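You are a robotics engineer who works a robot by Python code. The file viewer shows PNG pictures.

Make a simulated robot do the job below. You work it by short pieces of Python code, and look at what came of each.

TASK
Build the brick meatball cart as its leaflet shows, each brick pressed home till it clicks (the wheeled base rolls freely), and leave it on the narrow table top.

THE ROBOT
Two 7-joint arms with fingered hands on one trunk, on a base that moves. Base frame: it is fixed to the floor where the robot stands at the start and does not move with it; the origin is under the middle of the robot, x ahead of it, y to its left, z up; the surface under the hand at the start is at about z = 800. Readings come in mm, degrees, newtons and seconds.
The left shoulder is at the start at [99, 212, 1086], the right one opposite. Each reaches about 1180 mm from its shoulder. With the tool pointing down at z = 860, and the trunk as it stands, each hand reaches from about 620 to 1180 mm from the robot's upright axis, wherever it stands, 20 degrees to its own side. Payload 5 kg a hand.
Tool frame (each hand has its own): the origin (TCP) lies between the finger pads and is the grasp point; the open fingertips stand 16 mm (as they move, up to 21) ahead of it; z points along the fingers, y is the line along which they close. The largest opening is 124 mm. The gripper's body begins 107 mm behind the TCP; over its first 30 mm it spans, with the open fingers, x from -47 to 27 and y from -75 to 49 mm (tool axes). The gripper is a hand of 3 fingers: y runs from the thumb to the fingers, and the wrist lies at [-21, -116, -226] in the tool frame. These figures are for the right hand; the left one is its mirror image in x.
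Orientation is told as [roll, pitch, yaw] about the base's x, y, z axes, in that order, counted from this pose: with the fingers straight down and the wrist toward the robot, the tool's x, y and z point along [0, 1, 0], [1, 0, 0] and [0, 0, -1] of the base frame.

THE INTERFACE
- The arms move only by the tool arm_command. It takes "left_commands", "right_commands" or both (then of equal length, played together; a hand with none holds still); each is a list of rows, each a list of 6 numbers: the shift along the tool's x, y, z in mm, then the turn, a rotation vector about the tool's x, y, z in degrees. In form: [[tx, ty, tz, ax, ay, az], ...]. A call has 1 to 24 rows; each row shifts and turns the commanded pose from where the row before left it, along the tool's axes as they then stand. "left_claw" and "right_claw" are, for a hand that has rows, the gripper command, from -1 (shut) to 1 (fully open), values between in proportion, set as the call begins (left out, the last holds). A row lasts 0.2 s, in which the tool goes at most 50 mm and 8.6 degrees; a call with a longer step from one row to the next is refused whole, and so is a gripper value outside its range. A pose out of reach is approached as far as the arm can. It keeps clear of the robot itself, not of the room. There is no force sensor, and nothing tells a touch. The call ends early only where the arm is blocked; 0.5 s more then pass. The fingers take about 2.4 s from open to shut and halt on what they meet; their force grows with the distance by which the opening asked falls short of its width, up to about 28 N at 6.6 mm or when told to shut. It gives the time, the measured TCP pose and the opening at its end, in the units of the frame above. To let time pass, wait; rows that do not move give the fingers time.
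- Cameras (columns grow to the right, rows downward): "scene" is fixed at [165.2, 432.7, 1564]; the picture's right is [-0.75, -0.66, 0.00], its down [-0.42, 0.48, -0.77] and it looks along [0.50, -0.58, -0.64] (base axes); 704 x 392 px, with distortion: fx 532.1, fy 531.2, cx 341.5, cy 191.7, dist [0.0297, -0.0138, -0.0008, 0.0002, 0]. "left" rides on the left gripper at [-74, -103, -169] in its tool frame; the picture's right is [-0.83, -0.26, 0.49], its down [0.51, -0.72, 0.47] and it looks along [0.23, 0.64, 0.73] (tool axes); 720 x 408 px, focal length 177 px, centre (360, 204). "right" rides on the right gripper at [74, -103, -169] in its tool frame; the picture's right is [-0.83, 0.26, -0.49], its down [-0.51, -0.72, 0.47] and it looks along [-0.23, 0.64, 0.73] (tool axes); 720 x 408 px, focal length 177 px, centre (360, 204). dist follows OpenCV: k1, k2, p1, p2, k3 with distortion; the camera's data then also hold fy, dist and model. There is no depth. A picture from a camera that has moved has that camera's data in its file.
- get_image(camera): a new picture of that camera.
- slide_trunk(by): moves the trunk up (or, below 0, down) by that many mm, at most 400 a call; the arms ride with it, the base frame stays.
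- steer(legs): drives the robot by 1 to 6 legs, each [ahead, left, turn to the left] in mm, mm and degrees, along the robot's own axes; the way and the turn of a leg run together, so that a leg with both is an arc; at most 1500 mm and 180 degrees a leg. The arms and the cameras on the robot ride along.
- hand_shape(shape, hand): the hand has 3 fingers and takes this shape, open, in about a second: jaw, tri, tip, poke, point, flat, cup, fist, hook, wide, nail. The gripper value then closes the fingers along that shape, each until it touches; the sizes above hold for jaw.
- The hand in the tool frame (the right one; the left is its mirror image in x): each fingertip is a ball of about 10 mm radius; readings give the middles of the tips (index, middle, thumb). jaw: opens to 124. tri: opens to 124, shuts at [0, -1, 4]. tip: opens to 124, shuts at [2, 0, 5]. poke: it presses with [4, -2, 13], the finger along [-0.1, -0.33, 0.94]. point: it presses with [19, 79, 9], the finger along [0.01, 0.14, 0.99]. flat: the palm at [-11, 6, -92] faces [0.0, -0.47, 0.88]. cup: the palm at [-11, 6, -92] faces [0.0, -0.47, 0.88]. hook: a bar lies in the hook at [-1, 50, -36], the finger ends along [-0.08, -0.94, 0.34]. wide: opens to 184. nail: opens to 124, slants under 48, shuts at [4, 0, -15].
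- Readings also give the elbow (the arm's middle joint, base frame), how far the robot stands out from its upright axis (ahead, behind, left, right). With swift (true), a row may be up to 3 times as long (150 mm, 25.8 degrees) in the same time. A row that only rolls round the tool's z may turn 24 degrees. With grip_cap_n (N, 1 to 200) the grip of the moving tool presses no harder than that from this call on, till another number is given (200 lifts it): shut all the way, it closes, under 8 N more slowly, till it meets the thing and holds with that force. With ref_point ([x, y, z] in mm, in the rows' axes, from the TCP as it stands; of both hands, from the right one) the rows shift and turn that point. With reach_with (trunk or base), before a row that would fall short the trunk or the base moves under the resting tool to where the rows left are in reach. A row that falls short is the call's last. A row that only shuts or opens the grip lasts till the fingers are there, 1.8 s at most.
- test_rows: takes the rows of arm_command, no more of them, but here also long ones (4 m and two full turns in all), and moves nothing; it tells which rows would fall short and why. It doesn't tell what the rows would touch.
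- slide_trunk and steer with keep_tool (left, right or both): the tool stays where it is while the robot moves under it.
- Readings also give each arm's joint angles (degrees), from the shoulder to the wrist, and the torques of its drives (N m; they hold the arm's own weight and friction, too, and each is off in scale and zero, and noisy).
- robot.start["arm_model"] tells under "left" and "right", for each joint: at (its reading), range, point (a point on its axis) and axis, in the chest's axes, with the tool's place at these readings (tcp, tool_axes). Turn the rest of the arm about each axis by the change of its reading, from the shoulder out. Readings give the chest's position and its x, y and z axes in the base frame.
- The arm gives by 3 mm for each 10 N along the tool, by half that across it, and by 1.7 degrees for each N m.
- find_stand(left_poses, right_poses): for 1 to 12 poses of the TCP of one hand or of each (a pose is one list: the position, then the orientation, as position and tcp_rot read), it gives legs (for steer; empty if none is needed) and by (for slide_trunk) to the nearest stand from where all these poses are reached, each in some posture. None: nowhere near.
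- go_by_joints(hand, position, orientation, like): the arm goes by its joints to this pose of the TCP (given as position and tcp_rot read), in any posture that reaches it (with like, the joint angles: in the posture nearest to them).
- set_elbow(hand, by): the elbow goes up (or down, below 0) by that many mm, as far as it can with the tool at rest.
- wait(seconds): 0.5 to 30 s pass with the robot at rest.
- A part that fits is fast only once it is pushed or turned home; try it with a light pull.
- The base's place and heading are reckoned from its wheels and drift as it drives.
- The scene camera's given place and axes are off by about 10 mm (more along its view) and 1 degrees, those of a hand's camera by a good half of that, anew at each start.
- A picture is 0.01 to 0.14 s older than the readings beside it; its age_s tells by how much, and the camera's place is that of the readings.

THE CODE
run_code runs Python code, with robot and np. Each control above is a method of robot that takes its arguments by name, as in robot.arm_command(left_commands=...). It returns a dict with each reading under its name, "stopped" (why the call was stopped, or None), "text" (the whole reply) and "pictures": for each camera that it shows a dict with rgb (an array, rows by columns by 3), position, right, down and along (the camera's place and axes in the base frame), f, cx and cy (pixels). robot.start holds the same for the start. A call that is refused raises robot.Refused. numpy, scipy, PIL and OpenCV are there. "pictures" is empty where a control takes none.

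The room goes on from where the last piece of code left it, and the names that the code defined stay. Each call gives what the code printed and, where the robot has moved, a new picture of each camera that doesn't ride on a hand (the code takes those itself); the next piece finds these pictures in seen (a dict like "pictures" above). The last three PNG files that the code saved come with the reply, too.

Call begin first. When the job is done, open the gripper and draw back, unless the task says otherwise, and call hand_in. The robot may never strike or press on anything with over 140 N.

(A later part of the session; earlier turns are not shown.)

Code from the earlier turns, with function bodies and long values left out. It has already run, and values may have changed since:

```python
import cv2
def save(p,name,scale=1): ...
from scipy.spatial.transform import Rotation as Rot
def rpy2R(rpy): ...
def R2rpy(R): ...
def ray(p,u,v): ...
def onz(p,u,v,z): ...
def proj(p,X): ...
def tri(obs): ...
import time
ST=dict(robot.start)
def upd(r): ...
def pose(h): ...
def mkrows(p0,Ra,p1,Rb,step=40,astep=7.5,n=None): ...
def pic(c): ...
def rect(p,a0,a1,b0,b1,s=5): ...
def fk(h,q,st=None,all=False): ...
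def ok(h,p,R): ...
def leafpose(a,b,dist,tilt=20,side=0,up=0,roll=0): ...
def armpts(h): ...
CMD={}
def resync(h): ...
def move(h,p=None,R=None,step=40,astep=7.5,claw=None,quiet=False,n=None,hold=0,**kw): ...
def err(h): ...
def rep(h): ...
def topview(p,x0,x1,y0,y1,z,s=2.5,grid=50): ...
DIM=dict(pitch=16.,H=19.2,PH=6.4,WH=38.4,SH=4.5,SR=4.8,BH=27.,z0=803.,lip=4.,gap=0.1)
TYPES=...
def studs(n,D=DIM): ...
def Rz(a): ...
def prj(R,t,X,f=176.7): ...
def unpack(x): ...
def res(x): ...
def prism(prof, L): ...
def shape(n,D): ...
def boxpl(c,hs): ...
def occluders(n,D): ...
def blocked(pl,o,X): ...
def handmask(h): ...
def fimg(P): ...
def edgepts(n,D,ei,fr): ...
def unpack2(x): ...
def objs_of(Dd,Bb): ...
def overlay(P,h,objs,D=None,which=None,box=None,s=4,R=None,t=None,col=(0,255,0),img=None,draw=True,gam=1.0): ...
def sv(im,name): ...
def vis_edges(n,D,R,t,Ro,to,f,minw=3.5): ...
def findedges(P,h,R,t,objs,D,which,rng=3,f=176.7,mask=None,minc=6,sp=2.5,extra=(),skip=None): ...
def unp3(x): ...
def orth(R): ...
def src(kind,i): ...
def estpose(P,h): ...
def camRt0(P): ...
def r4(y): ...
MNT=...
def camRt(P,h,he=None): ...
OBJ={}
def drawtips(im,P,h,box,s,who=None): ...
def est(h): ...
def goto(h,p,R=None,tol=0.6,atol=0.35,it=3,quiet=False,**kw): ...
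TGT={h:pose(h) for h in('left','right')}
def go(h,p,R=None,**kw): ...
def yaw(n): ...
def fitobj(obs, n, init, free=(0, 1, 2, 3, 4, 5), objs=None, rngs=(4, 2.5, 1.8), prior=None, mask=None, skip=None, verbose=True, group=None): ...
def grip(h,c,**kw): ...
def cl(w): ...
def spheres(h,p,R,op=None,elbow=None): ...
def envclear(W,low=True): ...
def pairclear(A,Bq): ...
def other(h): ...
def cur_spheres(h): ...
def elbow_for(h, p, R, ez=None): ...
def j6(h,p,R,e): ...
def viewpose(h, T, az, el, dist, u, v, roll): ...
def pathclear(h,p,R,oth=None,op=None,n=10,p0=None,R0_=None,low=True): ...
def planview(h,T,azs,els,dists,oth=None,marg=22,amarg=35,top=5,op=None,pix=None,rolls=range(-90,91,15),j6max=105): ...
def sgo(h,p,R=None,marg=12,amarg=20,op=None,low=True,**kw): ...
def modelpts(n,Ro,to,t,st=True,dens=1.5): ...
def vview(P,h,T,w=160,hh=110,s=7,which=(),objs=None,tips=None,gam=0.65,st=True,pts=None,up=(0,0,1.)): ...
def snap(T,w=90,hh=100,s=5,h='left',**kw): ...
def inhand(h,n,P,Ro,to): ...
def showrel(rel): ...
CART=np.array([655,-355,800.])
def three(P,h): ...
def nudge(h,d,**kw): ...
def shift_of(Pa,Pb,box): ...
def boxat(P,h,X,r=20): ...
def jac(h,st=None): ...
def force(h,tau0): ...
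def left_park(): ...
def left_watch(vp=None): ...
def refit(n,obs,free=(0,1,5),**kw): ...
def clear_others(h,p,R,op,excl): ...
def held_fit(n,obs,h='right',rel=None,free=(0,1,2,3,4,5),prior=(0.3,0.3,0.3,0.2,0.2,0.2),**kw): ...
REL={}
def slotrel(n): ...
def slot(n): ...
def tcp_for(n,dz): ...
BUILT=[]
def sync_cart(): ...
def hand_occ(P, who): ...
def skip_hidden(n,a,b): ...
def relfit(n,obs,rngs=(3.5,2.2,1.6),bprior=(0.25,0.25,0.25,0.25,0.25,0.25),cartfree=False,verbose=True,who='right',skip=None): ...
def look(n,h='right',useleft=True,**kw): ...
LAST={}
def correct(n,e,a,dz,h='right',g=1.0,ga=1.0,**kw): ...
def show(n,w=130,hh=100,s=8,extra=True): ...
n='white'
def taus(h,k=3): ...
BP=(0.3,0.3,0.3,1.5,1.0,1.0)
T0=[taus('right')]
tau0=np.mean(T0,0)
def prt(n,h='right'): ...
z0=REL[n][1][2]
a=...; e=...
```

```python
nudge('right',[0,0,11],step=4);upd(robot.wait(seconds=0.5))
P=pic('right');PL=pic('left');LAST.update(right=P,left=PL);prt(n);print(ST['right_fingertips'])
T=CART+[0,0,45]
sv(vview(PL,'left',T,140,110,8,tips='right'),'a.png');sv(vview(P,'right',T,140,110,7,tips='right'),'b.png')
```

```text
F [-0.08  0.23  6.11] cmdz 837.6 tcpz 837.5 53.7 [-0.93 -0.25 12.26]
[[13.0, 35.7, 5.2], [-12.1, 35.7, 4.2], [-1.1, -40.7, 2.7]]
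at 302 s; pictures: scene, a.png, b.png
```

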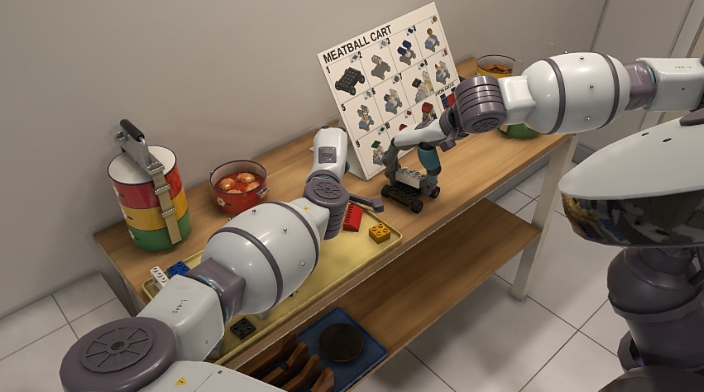

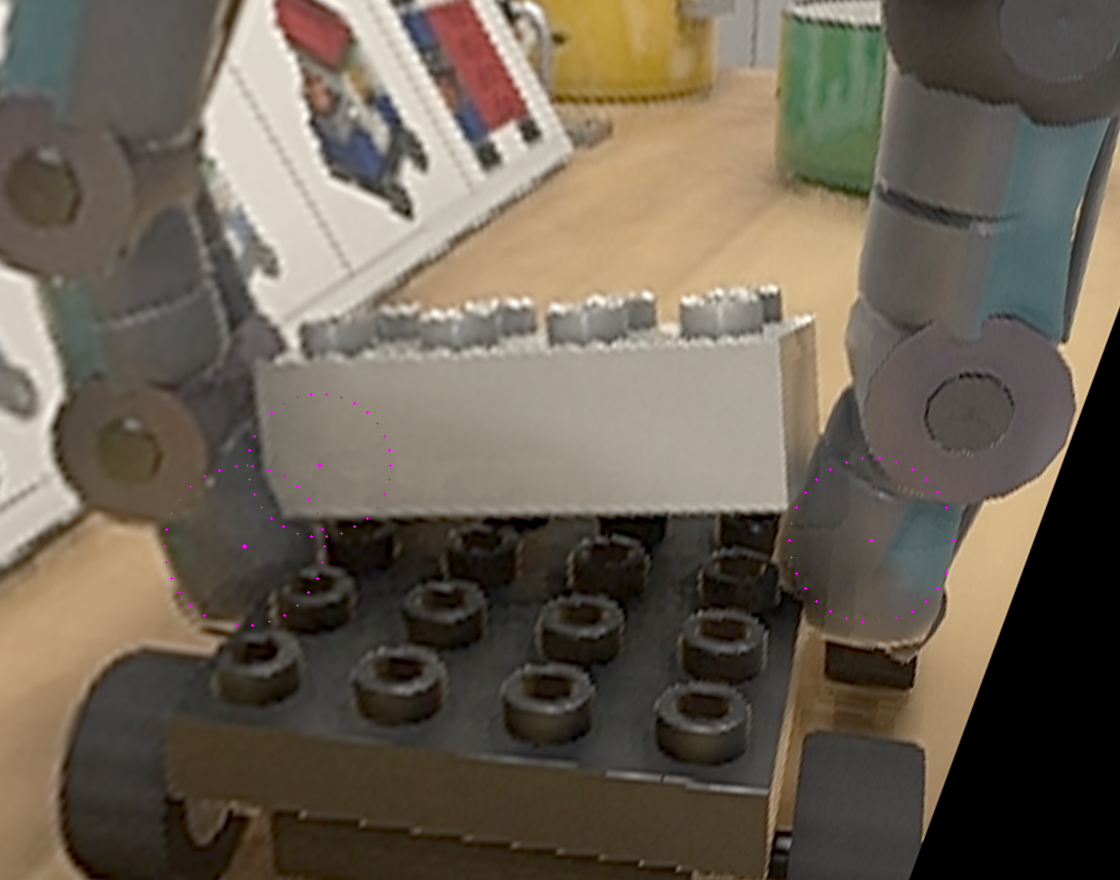

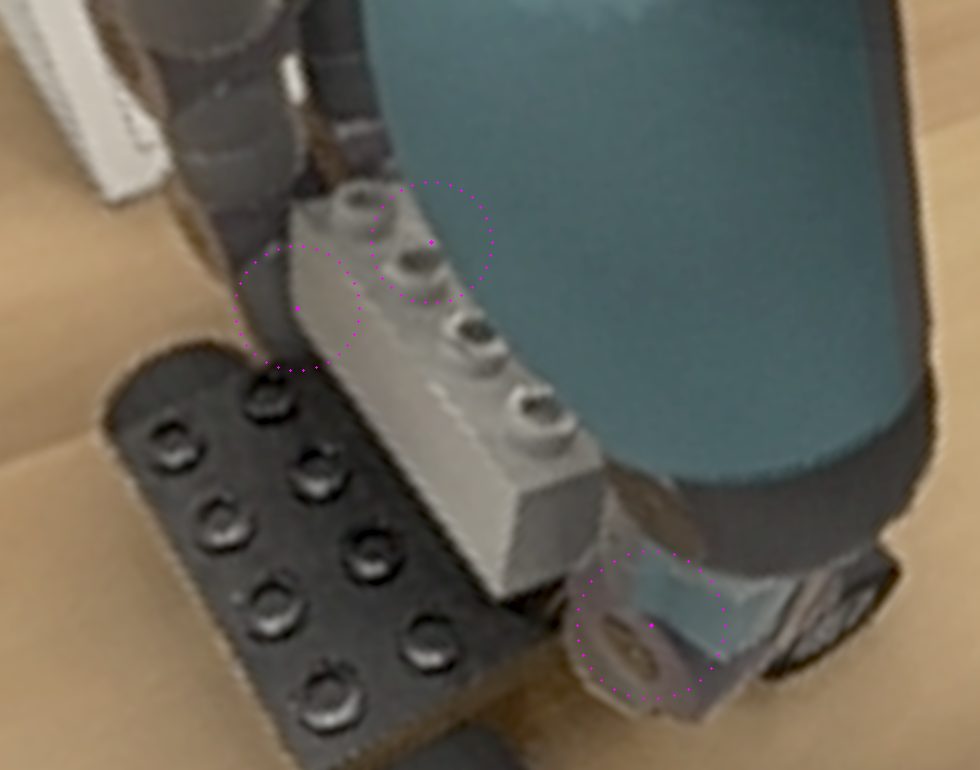

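```python
ims=[]
for w in(55,59,63,67,72,80):
    grip('right',cl(w));ims.append(vview(pic('left'),'left',T,110,80,4))
sv(np.vstack([np.hstack(ims[:3]),np.hstack(ims[3:])]),'a.png')
P=pic('right');sv(vview(P,'right',T,140,110,7,tips='right'),'b.png')
```

```text
right open 56.5 [[13.3, 38.0, 4.4], [-12.6, 37.2, 5.2], [-0.6, -41.1, 2.0]]
right open 59.8 [[12.4, 38.9, 5.3], [-12.0, 38.0, 4.8], [-0.6, -41.7, 2.5]]
right open 63.0 [[12.8, 41.2, 4.9], [-11.8, 40.7, 4.4], [-0.9, -43.2, 3.2]]
right open 65.6 [[12.8, 44.0, 5.5], [-12.2, 43.9, 5.2], [-1.3, -44.7, 3.3]]
right open 70.6 [[12.5, 46.2, 4.6], [-12.1, 46.4, 5.1], [0.5, -46.6, 2.6]]
right open 79.3 [[13.0, 49.4, 5.4], [-13.3, 48.4, 4.2], [-1.0, -51.1, 4.0]]
at 310 s; pictures: scene, a.png, b.png
```

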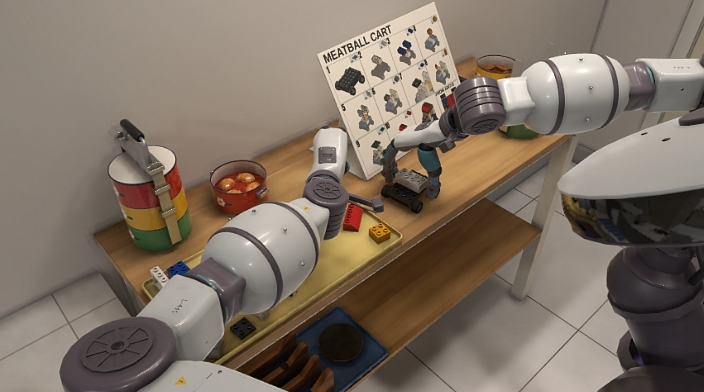

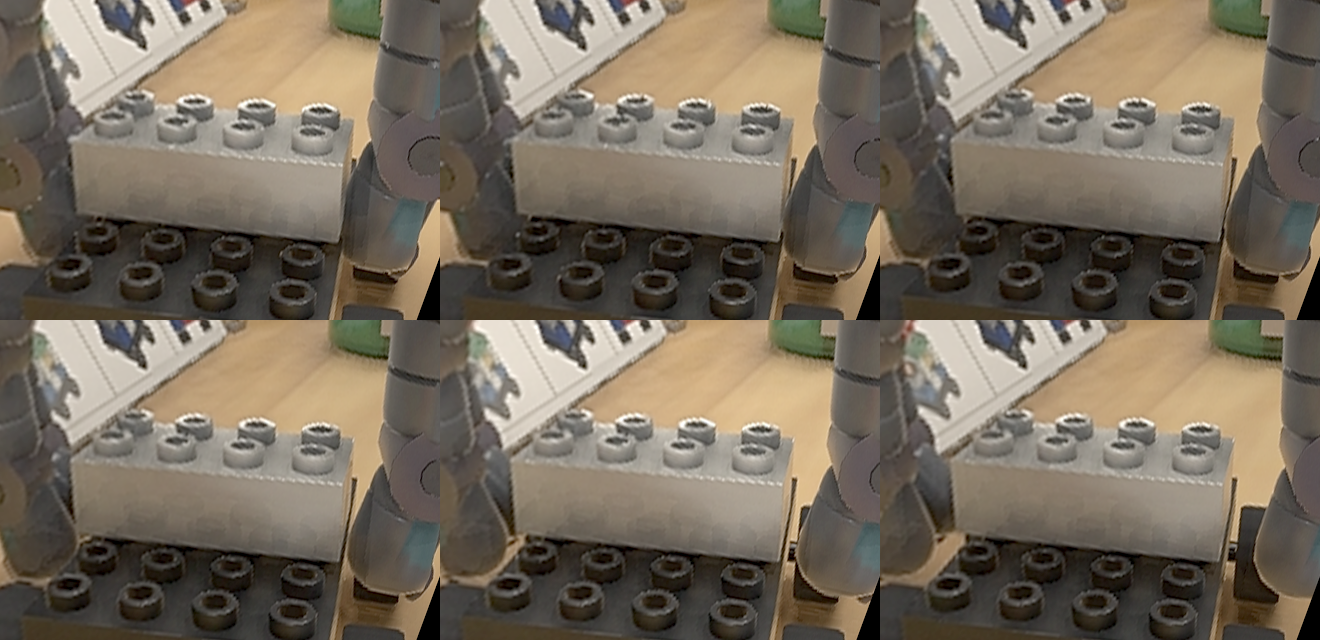

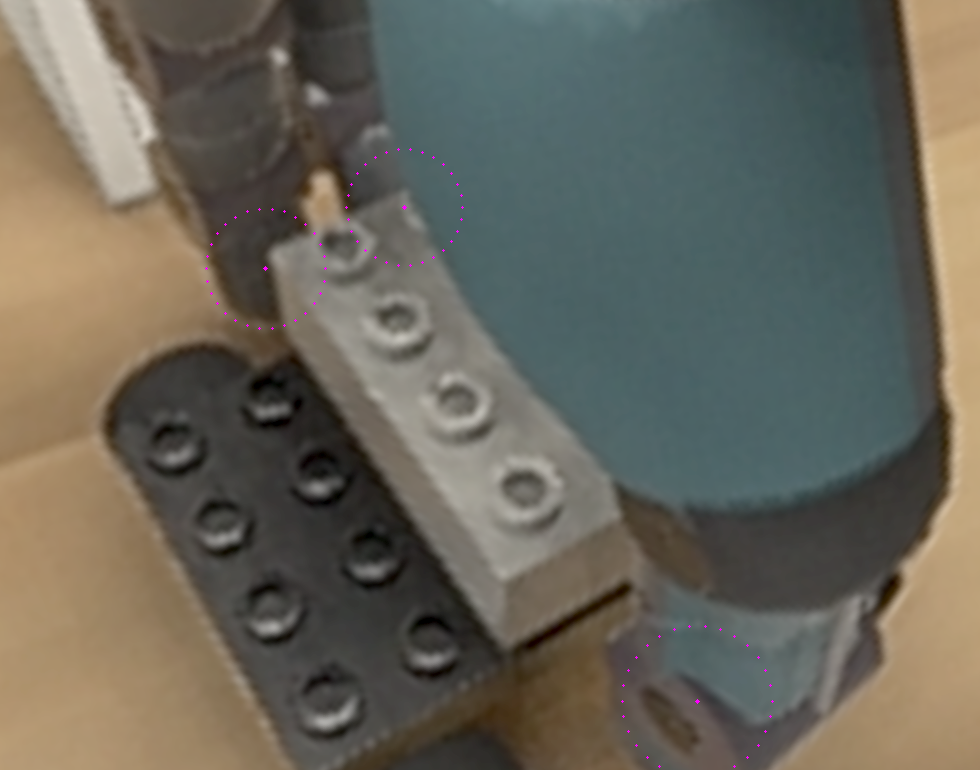

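```python
nudge('right',[0,0,55],step=10)
obs=[]
P=sgo('right',[680,-425,885],[0,0,0],it=0);obs.append((P,'right'))
PL=pic('left');obs.append((PL,'left'))
OBJ['base']=(Rz(-90.4),np.array([656,-354,797.5]));Rs,ts=slot('white');OBJ['white']=(Rz(1.5),ts+[-1,0,4.6])
e,a=relfit('white',obs,rngs=(5,3.5,2.2,1.6),bprior=(0.1,0.1,0.1,3,3,0.1))
LAST.update(right=P,left=PL);show('white',110,80,11)
```

```text
right at [ 681.62 -423.67  882.77] [ 0.15 -0.07  0.11] res [ 1.62  1.33 -2.23] its 0 cmd-p [0. 0. 0.] open 79.3 q [129.  83. -90. 120.  68. -63.  42.]
white off [-0.68  0.76  4.72] rot [-0.86  0.79 -1.81] | cart [ 656.5  -353.5   798.49] [  0.79   0.05 -89.02] [('rC', 84, 0.38), ('rB', 82, 0.12), ('lC', 86, 0.24), ('lB', 107, 0.1)]
at 312 s; pictures: scene, a.png, b.png
```

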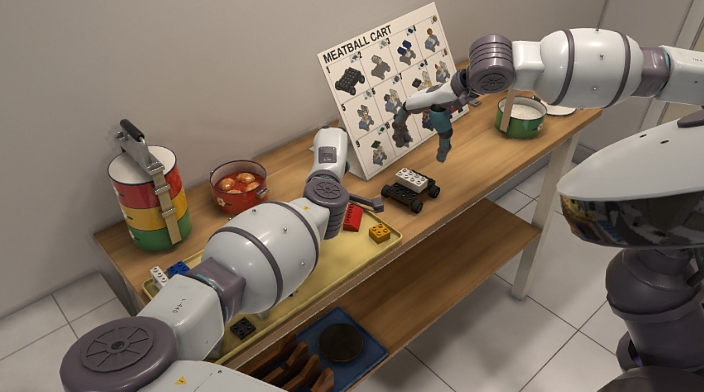

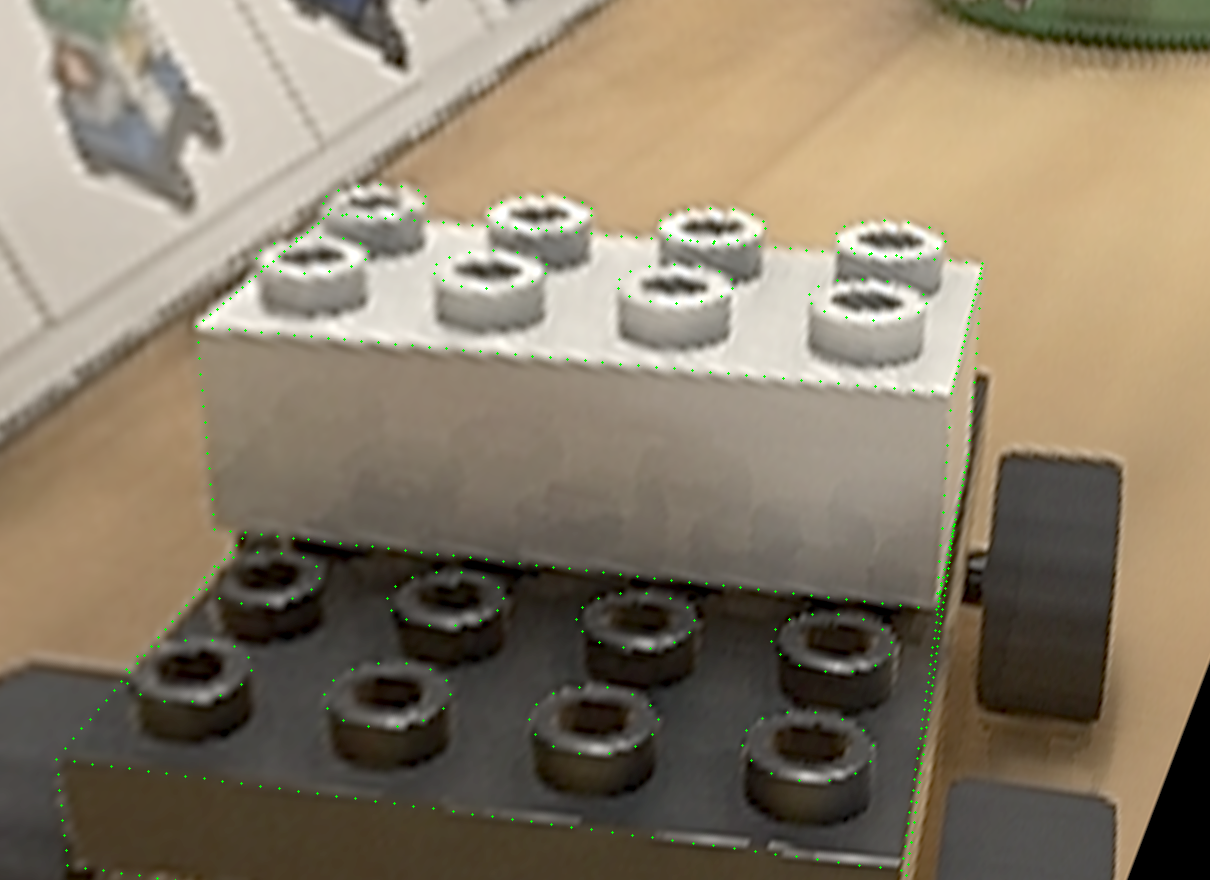

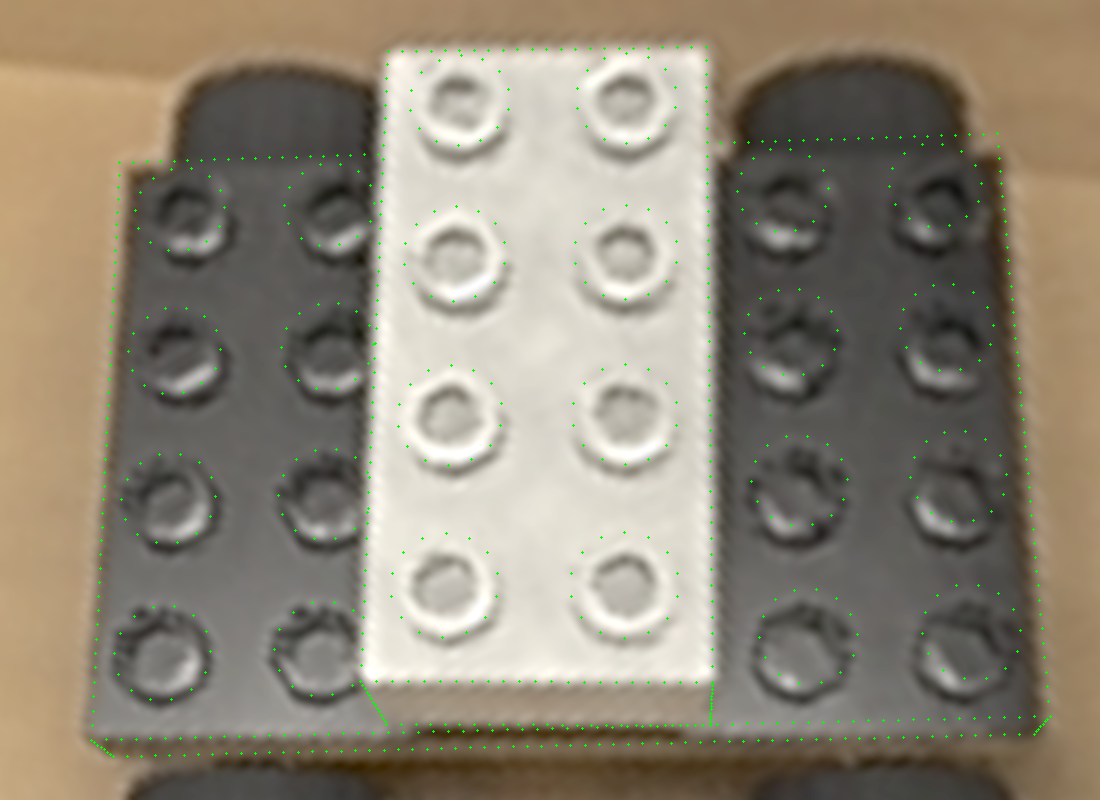

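```python
DIM.update(SH=4.4,SR=4.7,SI=2.9,gap=0.1,WR=14.,WU=34.,WY0=33.4,WY1=46.4,OR=7.8,WOX=26.5,WOZ0=5.,WOZ1=33.4,HD=3.5)
def hit_poly(pl,o,d):
    den=d@pl[:,:3].T;num=pl[:,3]-pl[:,:3]@o
    with np.errstate(divide='ignore',invalid='ignore'): t=num/den
    ti=np.where(den<0,t,-np.inf);k=ti.argmax(1);tin=ti[np.arange(len(k)),k];tout=np.where(den>0,t,np.inf).min(1)
    return np.where((tin<tout)&(tin>0),tin,np.inf),k
def hit_cyl(o2,d2,oz,dz,r,z0,z1):
    # o2 (n,2) relative to the axis. returns t, cap flag, far root
    a=(d2*d2).sum(1)+1e-12;b=(o2*d2).sum(1);c=(o2*o2).sum(1)-r*r;q=b*b-a*c;sq=np.sqrt(np.maximum(q,0))
    t0,t1=(-b-sq)/a,(-b+sq)/a;dz=np.where(np.abs(dz)<1e-9,1e-9,dz);ta,tb=(z0-oz)/dz,(z1-oz)/dz;s0,s1=np.minimum(ta,tb),np.maximum(ta,tb)
    tin=np.maximum(t0,s0);okk=(q>0)&(tin<np.minimum(t1,s1))&(tin>0)
    return np.where(okk,tin,np.inf),s0>t0,t1
def trace(n,o,d,D):
    # returns t, class, two features
    N=len(d);a,b_,hk=TYPES[n];H=D[hk];f=np.zeros((N,2))
    if n=='orange':
        t,cap,_=hit_cyl(np.tile(o[:2],(N,1)),d[:,:2],o[2],d[:,2],D['OR'],0,H);cls=np.where(cap,0,1)
        X=o+d*np.where(np.isfinite(t),t,0)[:,None];f=X[:,:2]/8
    else:
        pl=shape(n,D)[0];t,cls=hit_poly(pl,o,d);X=o+d*np.where(np.isfinite(t),t,0)[:,None]
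        nz=np.abs(pl[cls,:3]).argmax(1);Q=(X-[0,0,H/2 if n!='base' else H-5])/[a*8,b_*8,H/2 if n!='base' else 5]
        f=np.where((nz==0)[:,None],Q[:,[1,2]],np.where((nz==1)[:,None],Q[:,[0,2]],Q[:,[0,1]]))
        if n.startswith('win'): cls=np.where((nz==1)&(np.abs(X[:,0])<D['WOX'])&(X[:,2]>D['WOZ0'])&(X[:,2]<D['WOZ1']),15,cls)
    if n=='base':
        tt,k=hit_poly(boxpl(np.array([0,0,17.]),[42,22,5.5]),o,d);m=tt<t;t=np.where(m,tt,t);cls=np.where(m,15,cls)
        for sx in(1,-1):
            for sy in(1,-1):
                o2=np.tile(o[[0,2]]-[sx*D['WU'],D['WR']],(N,1));tt,cap,_=hit_cyl(o2,d[:,[0,2]],o[1],d[:,1],D['WR'],sy*D['WY0'],sy*D['WY1']);m=tt<t
                t=np.where(m,tt,t);cls=np.where(m,np.where(cap,12,11),cls);f[m]=(o2[m]+d[m][:,[0,2]]*tt[m,None])/14
    S=studs(n,D);x0,y0=S[:,0].min(),S[:,1].min();nx,ny=a,(1 if n.startswith('red') else b_)
    dz=np.where(np.abs(d[:,2])<1e-6,1e-6,d[:,2]);tm=(H+D['SH']/2-o[2])/dz;hs=np.hypot(d[:,0],d[:,1])
    span=np.minimum(np.abs(D['SH']/2/dz),60/np.maximum(hs,1e-6));K=int(np.clip(np.ceil(np.percentile(span*hs,90)/3.0)*2+1,3,13))
    last=None
    for s in np.linspace(-1,1,K):
        Q=o[:2]+d[:,:2]*(tm+s*span)[:,None]
        C=np.c_[x0+16*np.clip(np.round((Q[:,0]-x0)/16),0,nx-1),y0+16*np.clip(np.round((Q[:,1]-y0)/16),0,ny-1)]
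        idx=np.arange(N) if last is None else np.nonzero((C!=last).any(1))[0];last=C
        o2=o[:2]-C[idx];dd=d[idx];tt,cap,_=hit_cyl(o2,dd[:,:2],o[2],dd[:,2],D['SR'],H,H+D['SH']);m=tt<t[idx]
        if not m.any(): continue
        i=idx[m];o2,dd,tt,cap=o2[m],dd[m],tt[m],cap[m];X2=o2+dd[:,:2]*tt[:,None];r=np.hypot(*X2.T);hole=cap&(r<D['SI'])
        _,_,t1=hit_cyl(o2,dd[:,:2],o[2],dd[:,2],D['SI'],H,H+D['SH']);floor=o[2]+dd[:,2]*t1<H+D['SH']-D['HD']
        c=np.where(hole,np.where(floor,10,9),np.where(cap,7,8));Xi=o2+dd[:,:2]*t1[:,None]
        ff=np.where((c==9)[:,None],Xi/D['SI'],np.where((c==8)[:,None],X2/D['SR'],C[i]/[a*8,b_*8]))
        t[i]=tt;cls[i]=c;f[i]=ff
    return t,cls,f
def corners(n,D):
    a,b_,hk=TYPES[n];w=b_*8+(15 if n=='base' else 0)
    return np.array([[x,y,z] for x in(-a*8,a*8) for y in(-w,w) for z in(0,D[hk]+D['SH'])])
PSF={'right':(0.6,0.0),'left':(0.5,0.5)}
def blur(A,h,extra=0):
    s,k=PSF[h];s=np.hypot(s,extra);B=cv2.GaussianBlur(A,(0,0),s)
    if k and extra<0.5: B=(1+k)*B-k*cv2.GaussianBlur(B,(0,0),1.2)
    return B
def roi_of(R,t,objs,D,m=9):
    uv=np.vstack([prj(R,t,corners(n,D)@Ro.T+to) for n,(Ro,to) in objs.items()])
    return [int(max(0,uv[:,0].min()-m)),int(max(0,uv[:,1].min()-m)),int(min(720,uv[:,0].max()+m)),int(min(408,uv[:,1].max()+m))]
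def render(R,t,objs,D,box,ss):
    x0,y0,x1,y1=box;us=x0-0.5+(np.arange((x1-x0)*ss)+0.5)/ss;vs=y0-0.5+(np.arange((y1-y0)*ss)+0.5)/ss
    Z=np.full((len(vs),len(us)),np.inf);ID=np.full(Z.shape,-1);FT=np.zeros(Z.shape+(2,),np.float32)
    for k,(n,(Ro,to)) in enumerate(objs.items()):
        uv=prj(R,t,corners(n,D)@Ro.T+to);i0,i1=np.searchsorted(us,[uv[:,0].min(),uv[:,0].max()]);j0,j1=np.searchsorted(vs,[uv[:,1].min(),uv[:,1].max()])
        if i1<=i0 or j1<=j0: continue
        U,V=np.meshgrid(us[i0:i1],vs[j0:j1]);d=np.c_[(U.ravel()-359.5)/176.7,(V.ravel()-203.5)/176.7,np.ones(U.size)]@R.T@Ro;o=Ro.T@(t-to)
        c=corners(n,D);tb,_=hit_poly(boxpl(c.mean(0),c.max(0)-c.mean(0)+0.2),o,d);g=np.nonzero(tb<Z[j0:j1,i0:i1].ravel())[0]
        if not len(g): continue
        tt,cls,f=trace(n,o,d[g],D);jj,ii=np.unravel_index(g,U.shape);jj+=j0;ii+=i0;m=tt<Z[jj,ii];jj,ii=jj[m],ii[m]
        Z[jj,ii]=tt[m];ID[jj,ii]=k*16+cls[m];FT[jj,ii]=f[m]
    return Z,ID,FT
def handzone(P,h,R,t,box,Z,who):
    # pixels where a hand may be in front
    x0,y0,x1,y1=box;U,V=np.meshgrid(np.arange(x0,x1),np.arange(y0,y1));d=np.stack([(U-359.5)/176.7,(V-203.5)/176.7,np.ones(U.shape)],-1)@R.T;dn=np.linalg.norm(d,axis=-1);M=np.zeros(U.shape,bool);Mall=M.copy()
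    st=P['st']
    for w in who:
        if w==h: Rt=R@MNT[h][0].T;p=t-Rt@MNT[h][1]
        else: p,Rt=np.array(st[w+'_position']),rpy2R(st[w+'_tcp_rot'])
        for i,ft in enumerate(st[w+'_fingertips']):
            ft=np.array(ft);sg=-1 if i==2 else 1
            if ft[2]<-40: ch=[([0,0,0],16),([0,20,0],18)]
            elif i<2: ch=[([0,1.5,0.5],11),([0,7,-7],12),([0,12,-14],13),([0,14,-26],13),([0,18,-40],15),([0,14,-60],15)]
            else: ch=[([0,-1.5,0.5],11.5),([0,-5,-8],13),([0,-10,-18],16),([0,-10,-32],16),([0,-10,-50],17),([0,-8,-70],22)]
            for dd,r in ch:
                c=p+Rt@(ft+dd)-t;b=(d@c)/dn;q=r*r-(c@c-b*b);hit=(q>0)&(b>0);Mall|=hit;M|=hit&((b-np.sqrt(np.maximum(q,0)))/dn<Z)
    body=HB[h][y0:y1,x0:x1]>0
    return M|body,Mall|body
def bodymask(h):
    m=np.zeros((408,720),np.uint8)
    if h=='right': poly=[(1440,300),(1200,360),(1050,300),(850,272),(790,290),(775,380),(735,425),(718,480),(712,515),(712,560),(750,595),(790,585),(885,500),(960,610),(1090,680),(1110,740),(1200,816),(1440,816)]
    else: poly=[(0,340),(230,380),(400,325),(580,288),(635,310),(640,400),(680,470),(692,520),(690,570),(640,595),(525,505),(450,600),(320,680),(200,816),(0,816)]
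    cv2.fillPoly(m,[(np.array(poly)/2).astype(np.int32)],1);return m
HB={h:bodymask(h) for h in('left','right')}
GAM=1.6
def synth(P,h,R,t,objs,D,box,ss,extra=0,who=('right',),W0=None):
    x0,y0,x1,y1=box;Hh,Ww=y1-y0,x1-x0;I=((P['rgb'][y0:y1,x0:x1]/255.)**GAM).astype(np.float32)
    if extra: I=cv2.GaussianBlur(I,(0,0),extra)
    Z,ID,FT=render(R,t,objs,D,box,ss);dn=lambda A:cv2.resize(A.astype(np.float32),(Ww,Hh),interpolation=cv2.INTER_AREA)
    Zr=Z.reshape(Hh,ss,Ww,ss).transpose(0,2,1,3).reshape(Hh,Ww,-1);k=Zr.argmin(-1);Zp=np.take_along_axis(Zr,k[...,None],-1)[...,0]
    Op=np.take_along_axis(ID.reshape(Hh,ss,Ww,ss).transpose(0,2,1,3).reshape(Hh,Ww,-1),k[...,None],-1)[...,0]//16
    # spread the nearest surface over its surroundings
    rad=2+int(extra*1.5);Zf=Zp.copy();Of=Op.copy();Zpad=np.pad(Zp,rad,constant_values=np.inf);Opad=np.pad(Op,rad,constant_values=-1)
    for dy in range(-rad,rad+1):
        for dx in range(-rad,rad+1):
            z=Zpad[rad+dy:rad+dy+Hh,rad+dx:rad+dx+Ww];o=Opad[rad+dy:rad+dy+Hh,rad+dx:rad+dx+Ww];m=(z<Zf-1.5)&(o!=Of);Zf=np.where(m,z,Zf);Of=np.where(m,o,Of)
    hz,hall=handzone(P,h,R,t,box,np.where(np.isfinite(Zp),Zp,1e4),who)
    cb=blur(dn(ID<0),h,extra);pure=(~np.isfinite(Zf)&~hall).astype(np.float32);BG=0;Wt=0
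    for sg,wg in((2.,1.),(6.,0.02),(20.,1e-4)):
        BG=BG+wg*cv2.GaussianBlur(I*pure[...,None],(0,0),sg);Wt=Wt+wg*cv2.GaussianBlur(pure,(0,0),sg)
    BG=BG/(Wt[...,None]+1e-12);BV=cv2.GaussianBlur(((I-BG)**2).sum(-1)*pure,(0,0),3)/(cv2.GaussianBlur(pure,(0,0),3)+1e-4)
    bad=hz|(dn((ID%16==15)&(ID>=0))>0.95)
    use=np.isfinite(Zf)&~bad;use[:2]=0;use[-2:]=0;use[:,:2]=0;use[:,-2:]=0
    cols=[];rid=[]
    for c in np.unique(ID[ID>=0]):
        m=(ID==c).astype(np.float32)
        if m.sum()<3: continue
        f0,f1=FT[...,0],FT[...,1];L=[m,m*f0,m*f1]+([m*f0*f1,m*(f0*f0-f1*f1)] if m.sum()>60*ss*ss else [])
        cols+=[blur(dn(a),h,extra) for a in L];rid+=[1e-3]+[0.3]*(len(L)-1)
    if not cols or use.sum()<50: return None
    A=np.stack(cols,-1);Au=A[use].astype(float);y=(I-cb[...,None]*BG)[use].astype(float)
    sig=0.012+0.05*cv2.GaussianBlur(I.mean(-1),(0,0),1.5)[use];sig=np.sqrt(sig**2+2*(BV*np.clip(cb,0,1))[use]);w=1/sig**2
    for it in range(3):
        Aw=Au*w[:,None];co=np.linalg.solve(Aw.T@Au+np.diag(rid)*np.median(w),Aw.T@y);r=y-Au@co;rr=(r**2).mean(1)/sig**2;w=1/sig**2/(1+rr/(2.0 if extra<0.8 else 4))
    S=(A@co).astype(np.float32)+cb[...,None]*BG
    return dict(I=I,S=S,use=use,w=w,r=r,Zf=Zf,Of=Of,cost=np.log1p(rr/2).mean(),box=box)
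def flowJ(Y,R,t,centers,dofmap,nparam,camoff):
    x0,y0,x1,y1=Y['box'];use=Y['use'];V,U=np.nonzero(use);z=Y['Zf'][use];ob=Y['Of'][use]
    xc,yc=(U+x0-359.5)/176.7,(V+y0-203.5)/176.7;X=t+(np.c_[xc,yc,np.ones(len(z))]*z[:,None])@R.T
    M=0.5*(Y['S']+Y['I']) if False else Y['S'];gx=np.gradient(M,axis=1)[use];gy=np.gradient(M,axis=0)[use]
    du=176.7/z[:,None]*(R[:,0]-xc[:,None]*R[:,2]);dv=176.7/z[:,None]*(R[:,1]-yc[:,None]*R[:,2])
    J=np.zeros((len(z),3,nparam));G=-(gx[:,:,None]*du[:,None,:]+gy[:,:,None]*dv[:,None,:])
    for k,off in enumerate(dofmap):
        m=ob==k
        if off is None or not m.any(): continue
        J[m,:,off:off+3]=G[m];J[m,:,off+3:off+6]=np.cross((X[m]-centers[off])[:,None,:],G[m])*np.pi/180
    J[:,:,camoff:camoff+3]=-G;J[:,:,camoff+3:camoff+6]=-np.cross((X-t)[:,None,:],G)*np.pi/180
    return J
def pfit(bodies,obs,sig,sched=(1.5,1.5,0.8,0.8,0,0,0,0),who=('right',),D=None,static={},verbose=False,camsig=(0.5,0.07)):
    # bodies: list of (pose,{name:rel}); sig: list of 6 prior sigmas for each
    D=D or DIM;nb=len(bodies);npar=6*nb+6*len(obs);x=np.zeros(npar);cams=[camRt(P,h) for P,h in obs]
    pr=1/np.r_[np.ravel(sig),np.tile([camsig[0]]*3+[camsig[1]]*3,len(obs))]**2;dR=lambda v:Rot.from_rotvec(v,degrees=True).as_matrix()
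    def PO(x):
        B=[(dR(x[6*i+3:6*i+6])@b[0][0],b[0][1]+x[6*i:6*i+3]) for i,b in enumerate(bodies)];o=6*nb
        return B,[(dR(x[o+6*i+3:o+6*i+6])@R,t+x[o+6*i:o+6*i+3]) for i,(R,t) in enumerate(cams)]
    for ex in sched:
        B,C=PO(x);objs={};dm=[]
        for i,(b,(Rb,tb)) in enumerate(zip(bodies,B)):
            for m,(Rg,tg) in b[1].items(): objs[m]=(Rb@Rg,tb+Rb@tg);dm.append(6*i)
        core=dict(objs)
        for m,v in static.items(): objs[m]=v;dm.append(None)
        Hs=np.diag(pr);g=-pr*x;Ys=[]
        for j,((P,h),(R,t)) in enumerate(zip(obs,C)):
            box=roi_of(R,t,core,D);area=(box[2]-box[0])*(box[3]-box[1])
            if box[2]-box[0]<10 or box[3]-box[1]<10: Ys.append(None);continue
            Y=synth(P,h,R,t,objs,D,box,2 if(area>25000 or ex>1) else 3,ex,who);Ys.append(Y)
            if Y is None: continue
            J=flowJ(Y,R,t,{6*i:B[i][1] for i in range(nb)},dm,npar,6*nb+6*j).reshape(-1,npar);w=np.repeat(Y['w'],3)/25/(1+ex*ex)
            Hs=Hs+J.T@(J*w[:,None]);g=g+J.T@(w*Y['r'].ravel())
        dx=np.linalg.solve(Hs,g);x=x+dx*(1.15 if ex==0 else 1.0)
        if verbose: print(ex,x[:6*nb],[Y and round(Y['cost'],3) for Y in Ys])
    B,C=PO(x)
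    return B,C,np.linalg.inv(Hs),Ys
def cmpimg(Y,s=4):
    f=lambda A:(255*np.clip(A,0,1)**(0.7/GAM)).astype(np.uint8)
    S=Y['S'].copy();S[~Y['use']]*=0.5
    return cv2.resize(np.hstack([f(Y['I']),f(S)]),None,fx=s,fy=s,interpolation=cv2.INTER_CUBIC)
for P_,h_ in obs: P_.pop('Rt',None)
t0=time.time()
ID0=(np.eye(3),np.zeros(3))
Bs,Cs,Cv,Ys=pfit([((Rz(-90.4),np.array([655.5,-354,798])),{'base':ID0}),((Rz(-0.5),OBJ['white'][1]),{'white':ID0})],obs,[[5,5,2,0.3,0.3,3],[5,5,3,1,1,4]],verbose=True)
print(time.time()-t0,np.sqrt(np.diag(Cv))[:12])
sv(cmpimg(Ys[0],5),'a.png');sv(cmpimg(Ys[1],2),'b.png')
```

```text
1.5 [-0.29  0.2   0.48 -0.27  0.02 -0.01  0.04  0.23 -0.05 -0.25  0.01  0.01] [np.float64(0.424), np.float64(0.267)]
1.5 [-0.48  0.48  0.66 -0.24  0.01  0.04  0.06  0.52 -0.1  -0.22 -0.04 -0.02] [np.float64(0.323), np.float64(0.21)]
0.8 [-0.46  0.6   0.64 -0.17  0.01  0.08  0.21  0.63 -0.24 -0.1  -0.11 -0.11] [np.float64(0.411), np.float64(0.266)]
0.8 [-0.47  0.66  0.58 -0.09  0.01  0.11  0.29  0.63 -0.35 -0.07 -0.17 -0.15] [np.float64(0.374), np.float64(0.261)]
0 [-0.4   0.72  0.53 -0.02  0.01  0.13  0.36  0.57 -0.43 -0.09 -0.16 -0.22] [np.float64(0.594), np.float64(0.361)]
0 [-0.38  0.74  0.48  0.    0.02  0.14  0.4   0.53 -0.5  -0.12 -0.16 -0.25] [np.float64(0.578), np.float64(0.356)]
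0 [-0.36  0.75  0.45  0.01  0.04  0.15  0.42  0.52 -0.54 -0.13 -0.16 -0.28] [np.float64(0.572), np.float64(0.353)]
0 [-0.35  0.75  0.42  0.02  0.04  0.16  0.44  0.5  -0.57 -0.13 -0.16 -0.29] [np.float64(0.568), np.float64(0.353)]
9.237668991088867 [0.4  0.39 0.37 0.08 0.08 0.06 0.39 0.38 0.37 0.1  0.07 0.08]
at 312 s; pictures: a.png, b.png
```

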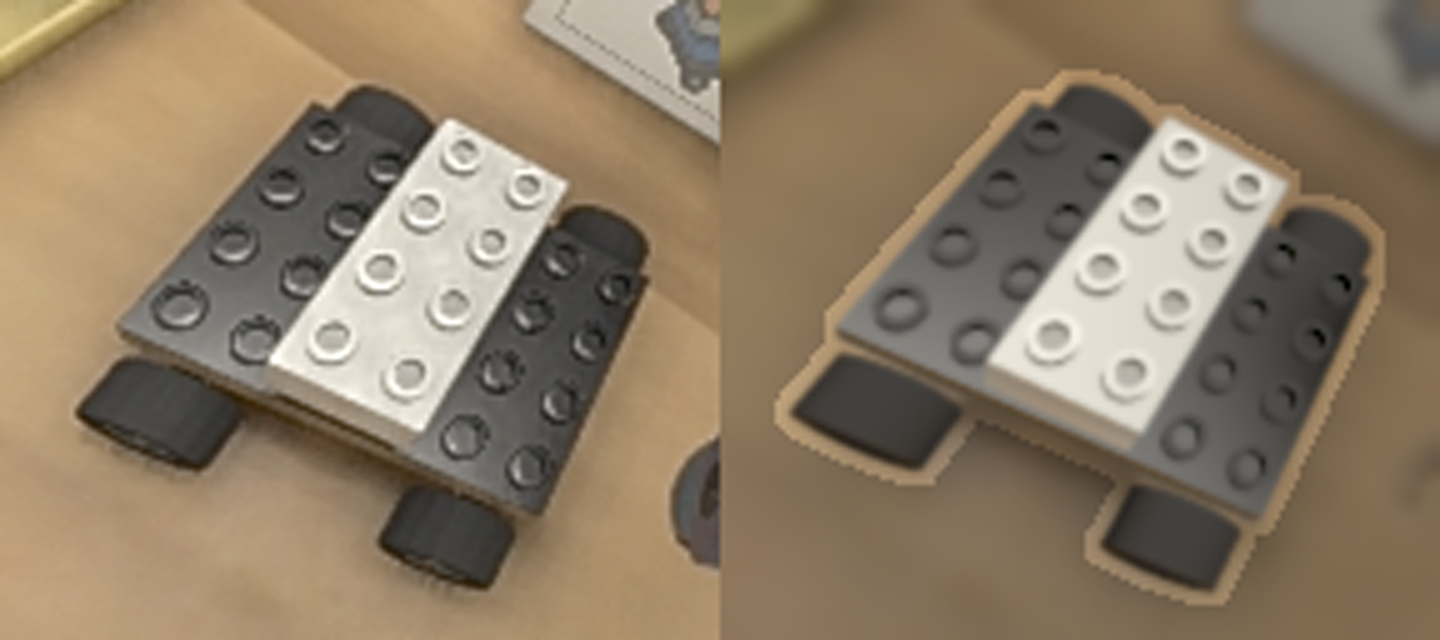

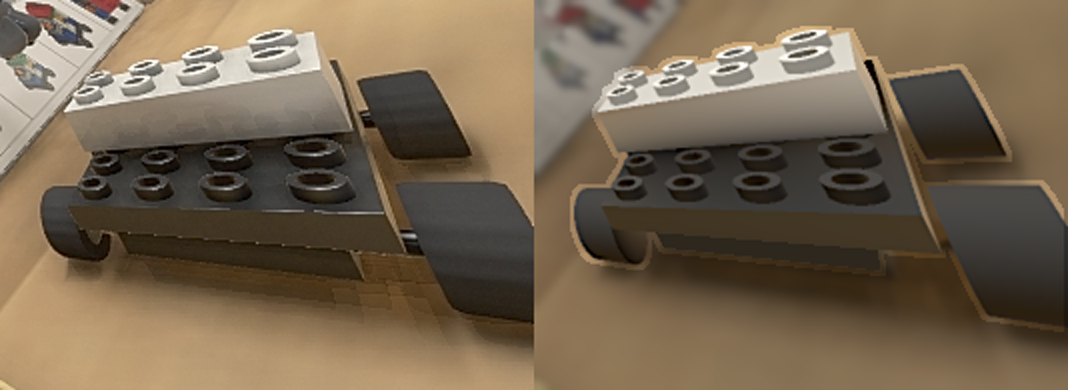

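```python
def relinfo(n,Bb,Bn):
    r=slotrel(n);Rs,ts=Bb[0]@r[0],Bb[1]+Bb[0]@r[1]
    return Bn[1]-ts,Rot.from_matrix(Bn[0]@Rs.T).as_rotvec(degrees=True)
print(relinfo('white',*Bs))
objs={'base':Bs[0],'white':Bs[1]}
boxes=[roi_of(R,t,objs,DIM) for R,t in Cs]
def cost(D): 
    return sum(synth(P,h,R,t,objs,D,bx,3)['cost'] for (P,h),(R,t),bx in zip(obs,Cs,boxes))
for h_ in('right','left'):
    j=[o[1] for o in obs].index(h_);res_=[]
    for psf in[(0.35,0),(0.5,0),(0.35,0.5),(0.5,0.5),(0.5,1.0),(0.65,1.0)]:
        PSF[h_]=psf;res_.append((synth(obs[j][0],h_,*Cs[j],objs,DIM,boxes[j],3)['cost'],psf))
    PSF[h_]=min(res_)[1];print(h_,[(round(a,3),b) for a,b in res_])
for rep_ in range(2):
    for k,stp in dict(WY0=0.5,WY1=0.5,WR=0.4,WU=0.4,SH=0.25,SR=0.2,SI=0.2,BT=0.3,gap=0.15).items():
        c=[cost({**DIM,k:DIM[k]+d*stp}) for d in(-1,0,1)];cu=c[0]+c[2]-2*c[1]
        d=np.clip((c[0]-c[2])/(2*cu),-1.5,1.5) if cu>0 else np.sign(c[0]-c[2]);DIM[k]=round(DIM[k]+d*stp,2)
    Bs,Cs,Cv,Ys=pfit([(Bs[0],{'base':ID0}),(Bs[1],{'white':ID0})],obs,[[5,5,2,0.3,0.3,3],[5,5,3,1,1,4]],sched=(0.8,0,0,0,0));objs={'base':Bs[0],'white':Bs[1]}
    print(DIM,[Y['cost'] for Y in Ys],Bs[0][1],relinfo('white',*Bs))
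```

```text
(array([0.66, 0.99, 4.23]), array([-0.15, -0.2 , -0.55]))
right [(np.float64(0.504), (0.35, 0)), (np.float64(0.529), (0.5, 0)), (np.float64(0.532), (0.35, 0.5)), (np.float64(0.509), (0.5, 0.5)), (np.float64(0.555), (0.5, 1.0)), (np.float64(0.555), (0.65, 1.0))]
left [(np.float64(0.347), (0.35, 0)), (np.float64(0.363), (0.5, 0)), (np.float64(0.352), (0.35, 0.5)), (np.float64(0.351), (0.5, 0.5)), (np.float64(0.364), (0.5, 1.0)), (np.float64(0.376), (0.65, 1.0))]
{'pitch': 16.0, 'H': 19.2, 'PH': 6.4, 'WH': 38.4, 'SH': np.float64(4.34), 'SR': np.float64(4.71), 'BH': 32.0, 'z0': np.float64(803.0792483478688), 'lip': 7.2, 'gap': np.float64(0.16), 'BT': np.float64(9.9), 'SI': np.float64(2.94), 'WR': np.float64(13.92), 'WU': np.float64(33.6), 'WY0': np.float64(33.83), 'WY1': np.float64(46.37), 'OR': 7.8, 'WOX': 26.5, 'WOZ0': 5.0, 'WOZ1': 33.4, 'HD': 3.5} [np.float64(0.49437502365836966), np.float64(0.33906993201264835)] [ 655.09 -353.13  798.82] (array([0.59, 1.02, 4.08]), array([-0.08, -0.3 , -0.48]))
{'pitch': 16.0, 'H': 19.2, 'PH': 6.4, 'WH': 38.4, 'SH': np.float64(4.31), 'SR': np.float64(4.7), 'BH': 32.0, 'z0': np.float64(803.0792483478688), 'lip': 7.2, 'gap': np.float64(0.19), 'BT': np.float64(9.84), 'SI': np.float64(2.93), 'WR': np.float64(13.89), 'WU': np.float64(33.0), 'WY0': np.float64(33.87), 'WY1': np.float64(46.35), 'OR': 7.8, 'WOX': 26.5, 'WOZ0': 5.0, 'WOZ1': 33.4, 'HD': 3.5} [np.float64(0.48784278275387216), np.float64(0.3231427548413836)] [ 654.98 -353.12  799.14] (array([0.57, 0.96, 3.91]), array([ 0.09, -0.31, -0.43]))
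at 312 s; pictures: none, as the robot has not moved
```

```python
for rep_ in range(2):
    for k,stp in dict(WU=0.5,WR=0.3).items():
        c=[cost({**DIM,k:DIM[k]+d*stp}) for d in(-1,0,1)];cu=c[0]+c[2]-2*c[1]
        d=np.clip((c[0]-c[2])/(2*cu),-1.5,1.5) if cu>0 else np.sign(c[0]-c[2]);DIM[k]=round(DIM[k]+d*stp,2)
print(DIM['WU'],DIM['WR'])
DIM.update(SH=4.3,SR=4.7,SI=2.9,BT=9.7,gap=0.15)
OBJ['base'],OBJ['white']=Bs
def meas(n,obs,sb=(3,3,1.5,0.2,0.2,2),sn=(3,3,3,1.5,1.5,3),sched=(1.5,0.8,0.8,0,0,0),who=('right',),quiet=False):
    grp={'base':ID0};grp.update({m:slotrel(m) for m in BUILT})
    bodies=[(OBJ['base'],grp)]+([(OBJ[n],{n:ID0})] if n else [])
    Bs,Cs,Cv,Ys=pfit(bodies,obs,[sb,sn] if n else [sb],sched=sched,who=who)
    OBJ['base']=Bs[0];sync_cart();LAST['Y']=Ys
    for (P,h),c in zip(obs,Cs): P['Rt']=c;LAST[h]=P
    s='cart %s %s cost %s'%(Bs[0][1],Rot.from_matrix(Bs[0][0]).as_euler('xyz',degrees=True),[Y and round(float(Y['cost']),2) for Y in Ys])
    if not n: print(s);return
    OBJ[n]=Bs[1];e,a=relinfo(n,*Bs);Dm=np.c_[-np.eye(3),np.zeros((3,3)),np.eye(3)];sd=np.sqrt(np.diag(Dm@Cv[:9,:9]@Dm.T))
    if not quiet: print(n,'off',e,'rot',a,'sd',sd,'|',s)
    return e,a
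grip('right',-1)
top=OBJ['white'][1]+[0,0,19.2+4.3]
go('right',top+[0,0,35],[0,0,0],it=1)
P=go('right',top+[0,0,18]);tau0=taus('right');PL0=pic('left')
bx=boxat(PL0,'left',OBJ['white'][1]+[0,16,4],22)
def pressstep(d,h='right',bx=None,P0=None):
    nudge(h,d);p,R,P=est(h);Po=pic(other(h));LAST[h]=P;LAST[other(h)]=Po
    print('F',force(h,tau0),'defl',(p-TGT[h][0]).round(1),'tcp',p.round(1),'tips',np.round(ST[h+'_fingertips']).astype(int).tolist(),'img',shift_of(P0,Po,bx) if bx else '')
    return p
zs=[]
for i in range(8):
    p=pressstep([0,0,-3],bx=bx,P0=PL0);zs.append(p[2])
sv(vview(LAST['left'],'left',top,140,110,8,tips='right'),'a.png')
```

```text
32.96 13.93
right open 0.0 [[10.8, 5.3, 5.1], [-17.2, -2.0, 0.3], [-0.4, -2.3, 2.0]]
right at [ 656.34 -351.55  894.43] [ 0.03 -0.16  0.  ] res [0.7  0.44 0.88] its 1 cmd-p [1.43 0.66 3.18] open 0.0 q [132.  80. -92. 128.  64. -68.  53.]
right at [ 655.2  -351.89  877.49] [0.   0.52 0.05] res [-0.44  0.1   0.94] its 3 cmd-p [-0.02  0.09  0.78] open 0.0 q [130.  80. -92. 128.  63. -67.  53.]
F [ 1.42 -0.3  -0.04] defl [ 0.2 -0.2 -0.3] tcp [ 655.8 -352.2  873.3] tips [[11, 6, 5], [-15, -1, 2], [2, -1, 2]] img [ 0.28 -0.15]
F [ 0.64  0.46 -0.52] defl [ 0.4 -0.2  0.6] tcp [ 656.  -352.2  871.1] tips [[11, 6, 5], [-15, -1, 2], [2, -1, 2]] img [ 0.42 -0.14]
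F [-0.01 -0.28  3.24] defl [-0.8  0.4  2.7] tcp [ 654.8 -351.6  870.2] tips [[11, 6, 5], [-15, -1, 2], [2, -1, 2]] img [ 0.6  -0.38]
F [ 1.73 -0.34  4.73] defl [-0.5  0.9  2.1] tcp [ 655.1 -351.1  866.7] tips [[11, 6, 5], [-15, -1, 2], [2, -1, 2]] img [ 0.6  -1.77]
F [0.35 0.49 1.97] defl [ 0.3 -0.3  1.2] tcp [ 656.  -352.3  862.7] tips [[11, 6, 5], [-15, -1, 2], [2, -1, 2]] img [ 1.08 -2.41]
F [ 0.88 -0.69  5.15] defl [ 0.4 -0.2  3.6] tcp [ 656.  -352.2  862.1] tips [[11, 6, 5], [-15, -1, 2], [2, -1, 2]] img [ 1.11 -2.41]
F [ 1.41 -0.24  8.88] defl [1.2 1.2 6.3] tcp [ 656.8 -350.8  861.9] tips [[11, 6, 5], [-15, -2, 0], [2, -1, 2]] img [ 1.18 -2.23]
F [0.73 0.71 0.73] defl [-0.1  0.5  0.9] tcp [ 655.6 -351.5  853.5] tips [[11, 6, 5], [-16, -2, 1], [2, -1, 2]] img [29.17  2.37]
at 324 s; pictures: scene, a.png
```

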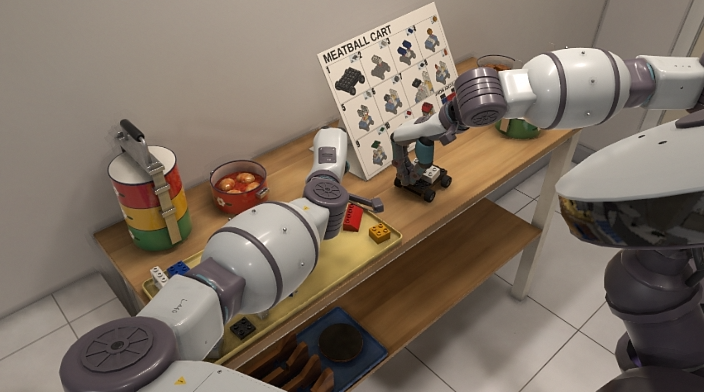

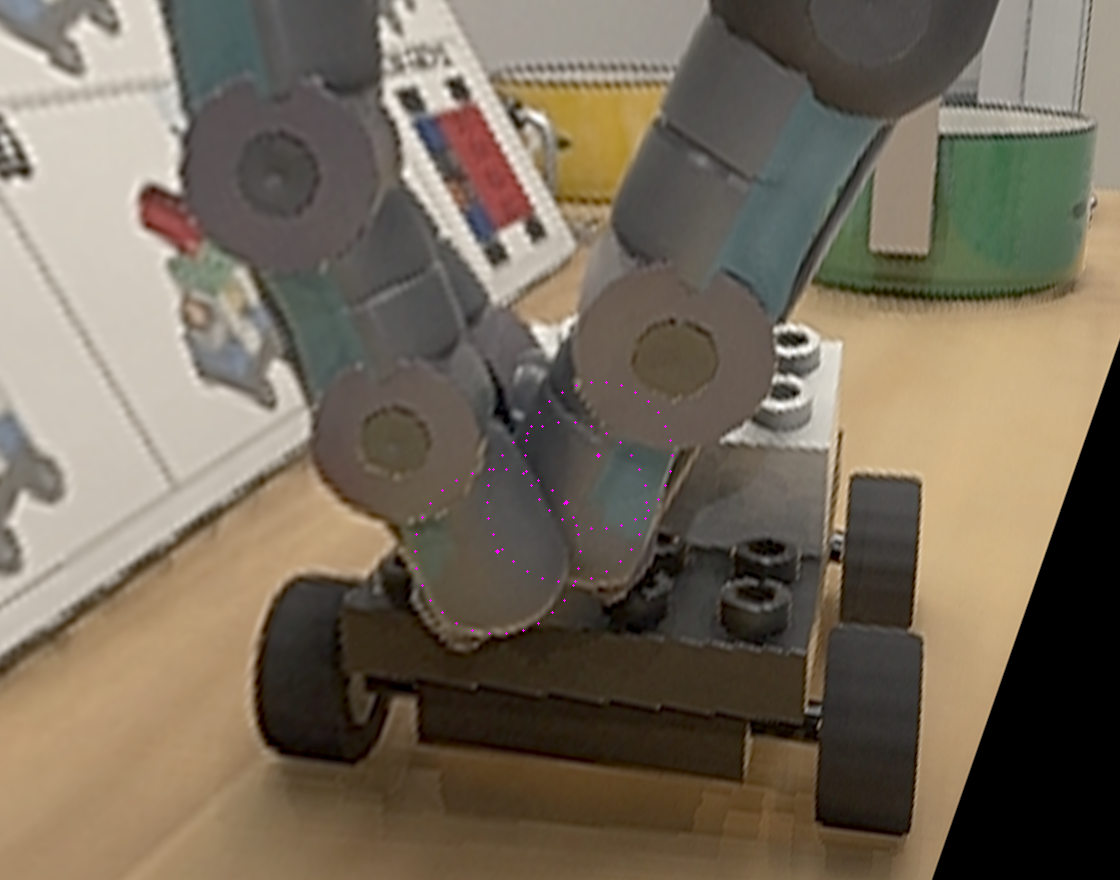

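```python
nudge('right',[0,0,45],step=8)
P=sgo('right',[680,-455,895],[0,0,0],it=0);PL=pic('left')
sv(topview(P,580,740,-480,-300,831,5,grid=20),'a.png')
sv(vview(PL,'left',CART+[0,-40,40],120,90,9),'b.png')
```

```text
right at [ 679.12 -455.74  896.96] [0.15 0.14 0.21] res [-0.88 -0.74  1.96] its 0 cmd-p [0. 0. 0.] open 0.0 q [127.  85. -86. 118.  71. -63.  37.]
at 326 s; pictures: scene, a.png, b.png
```

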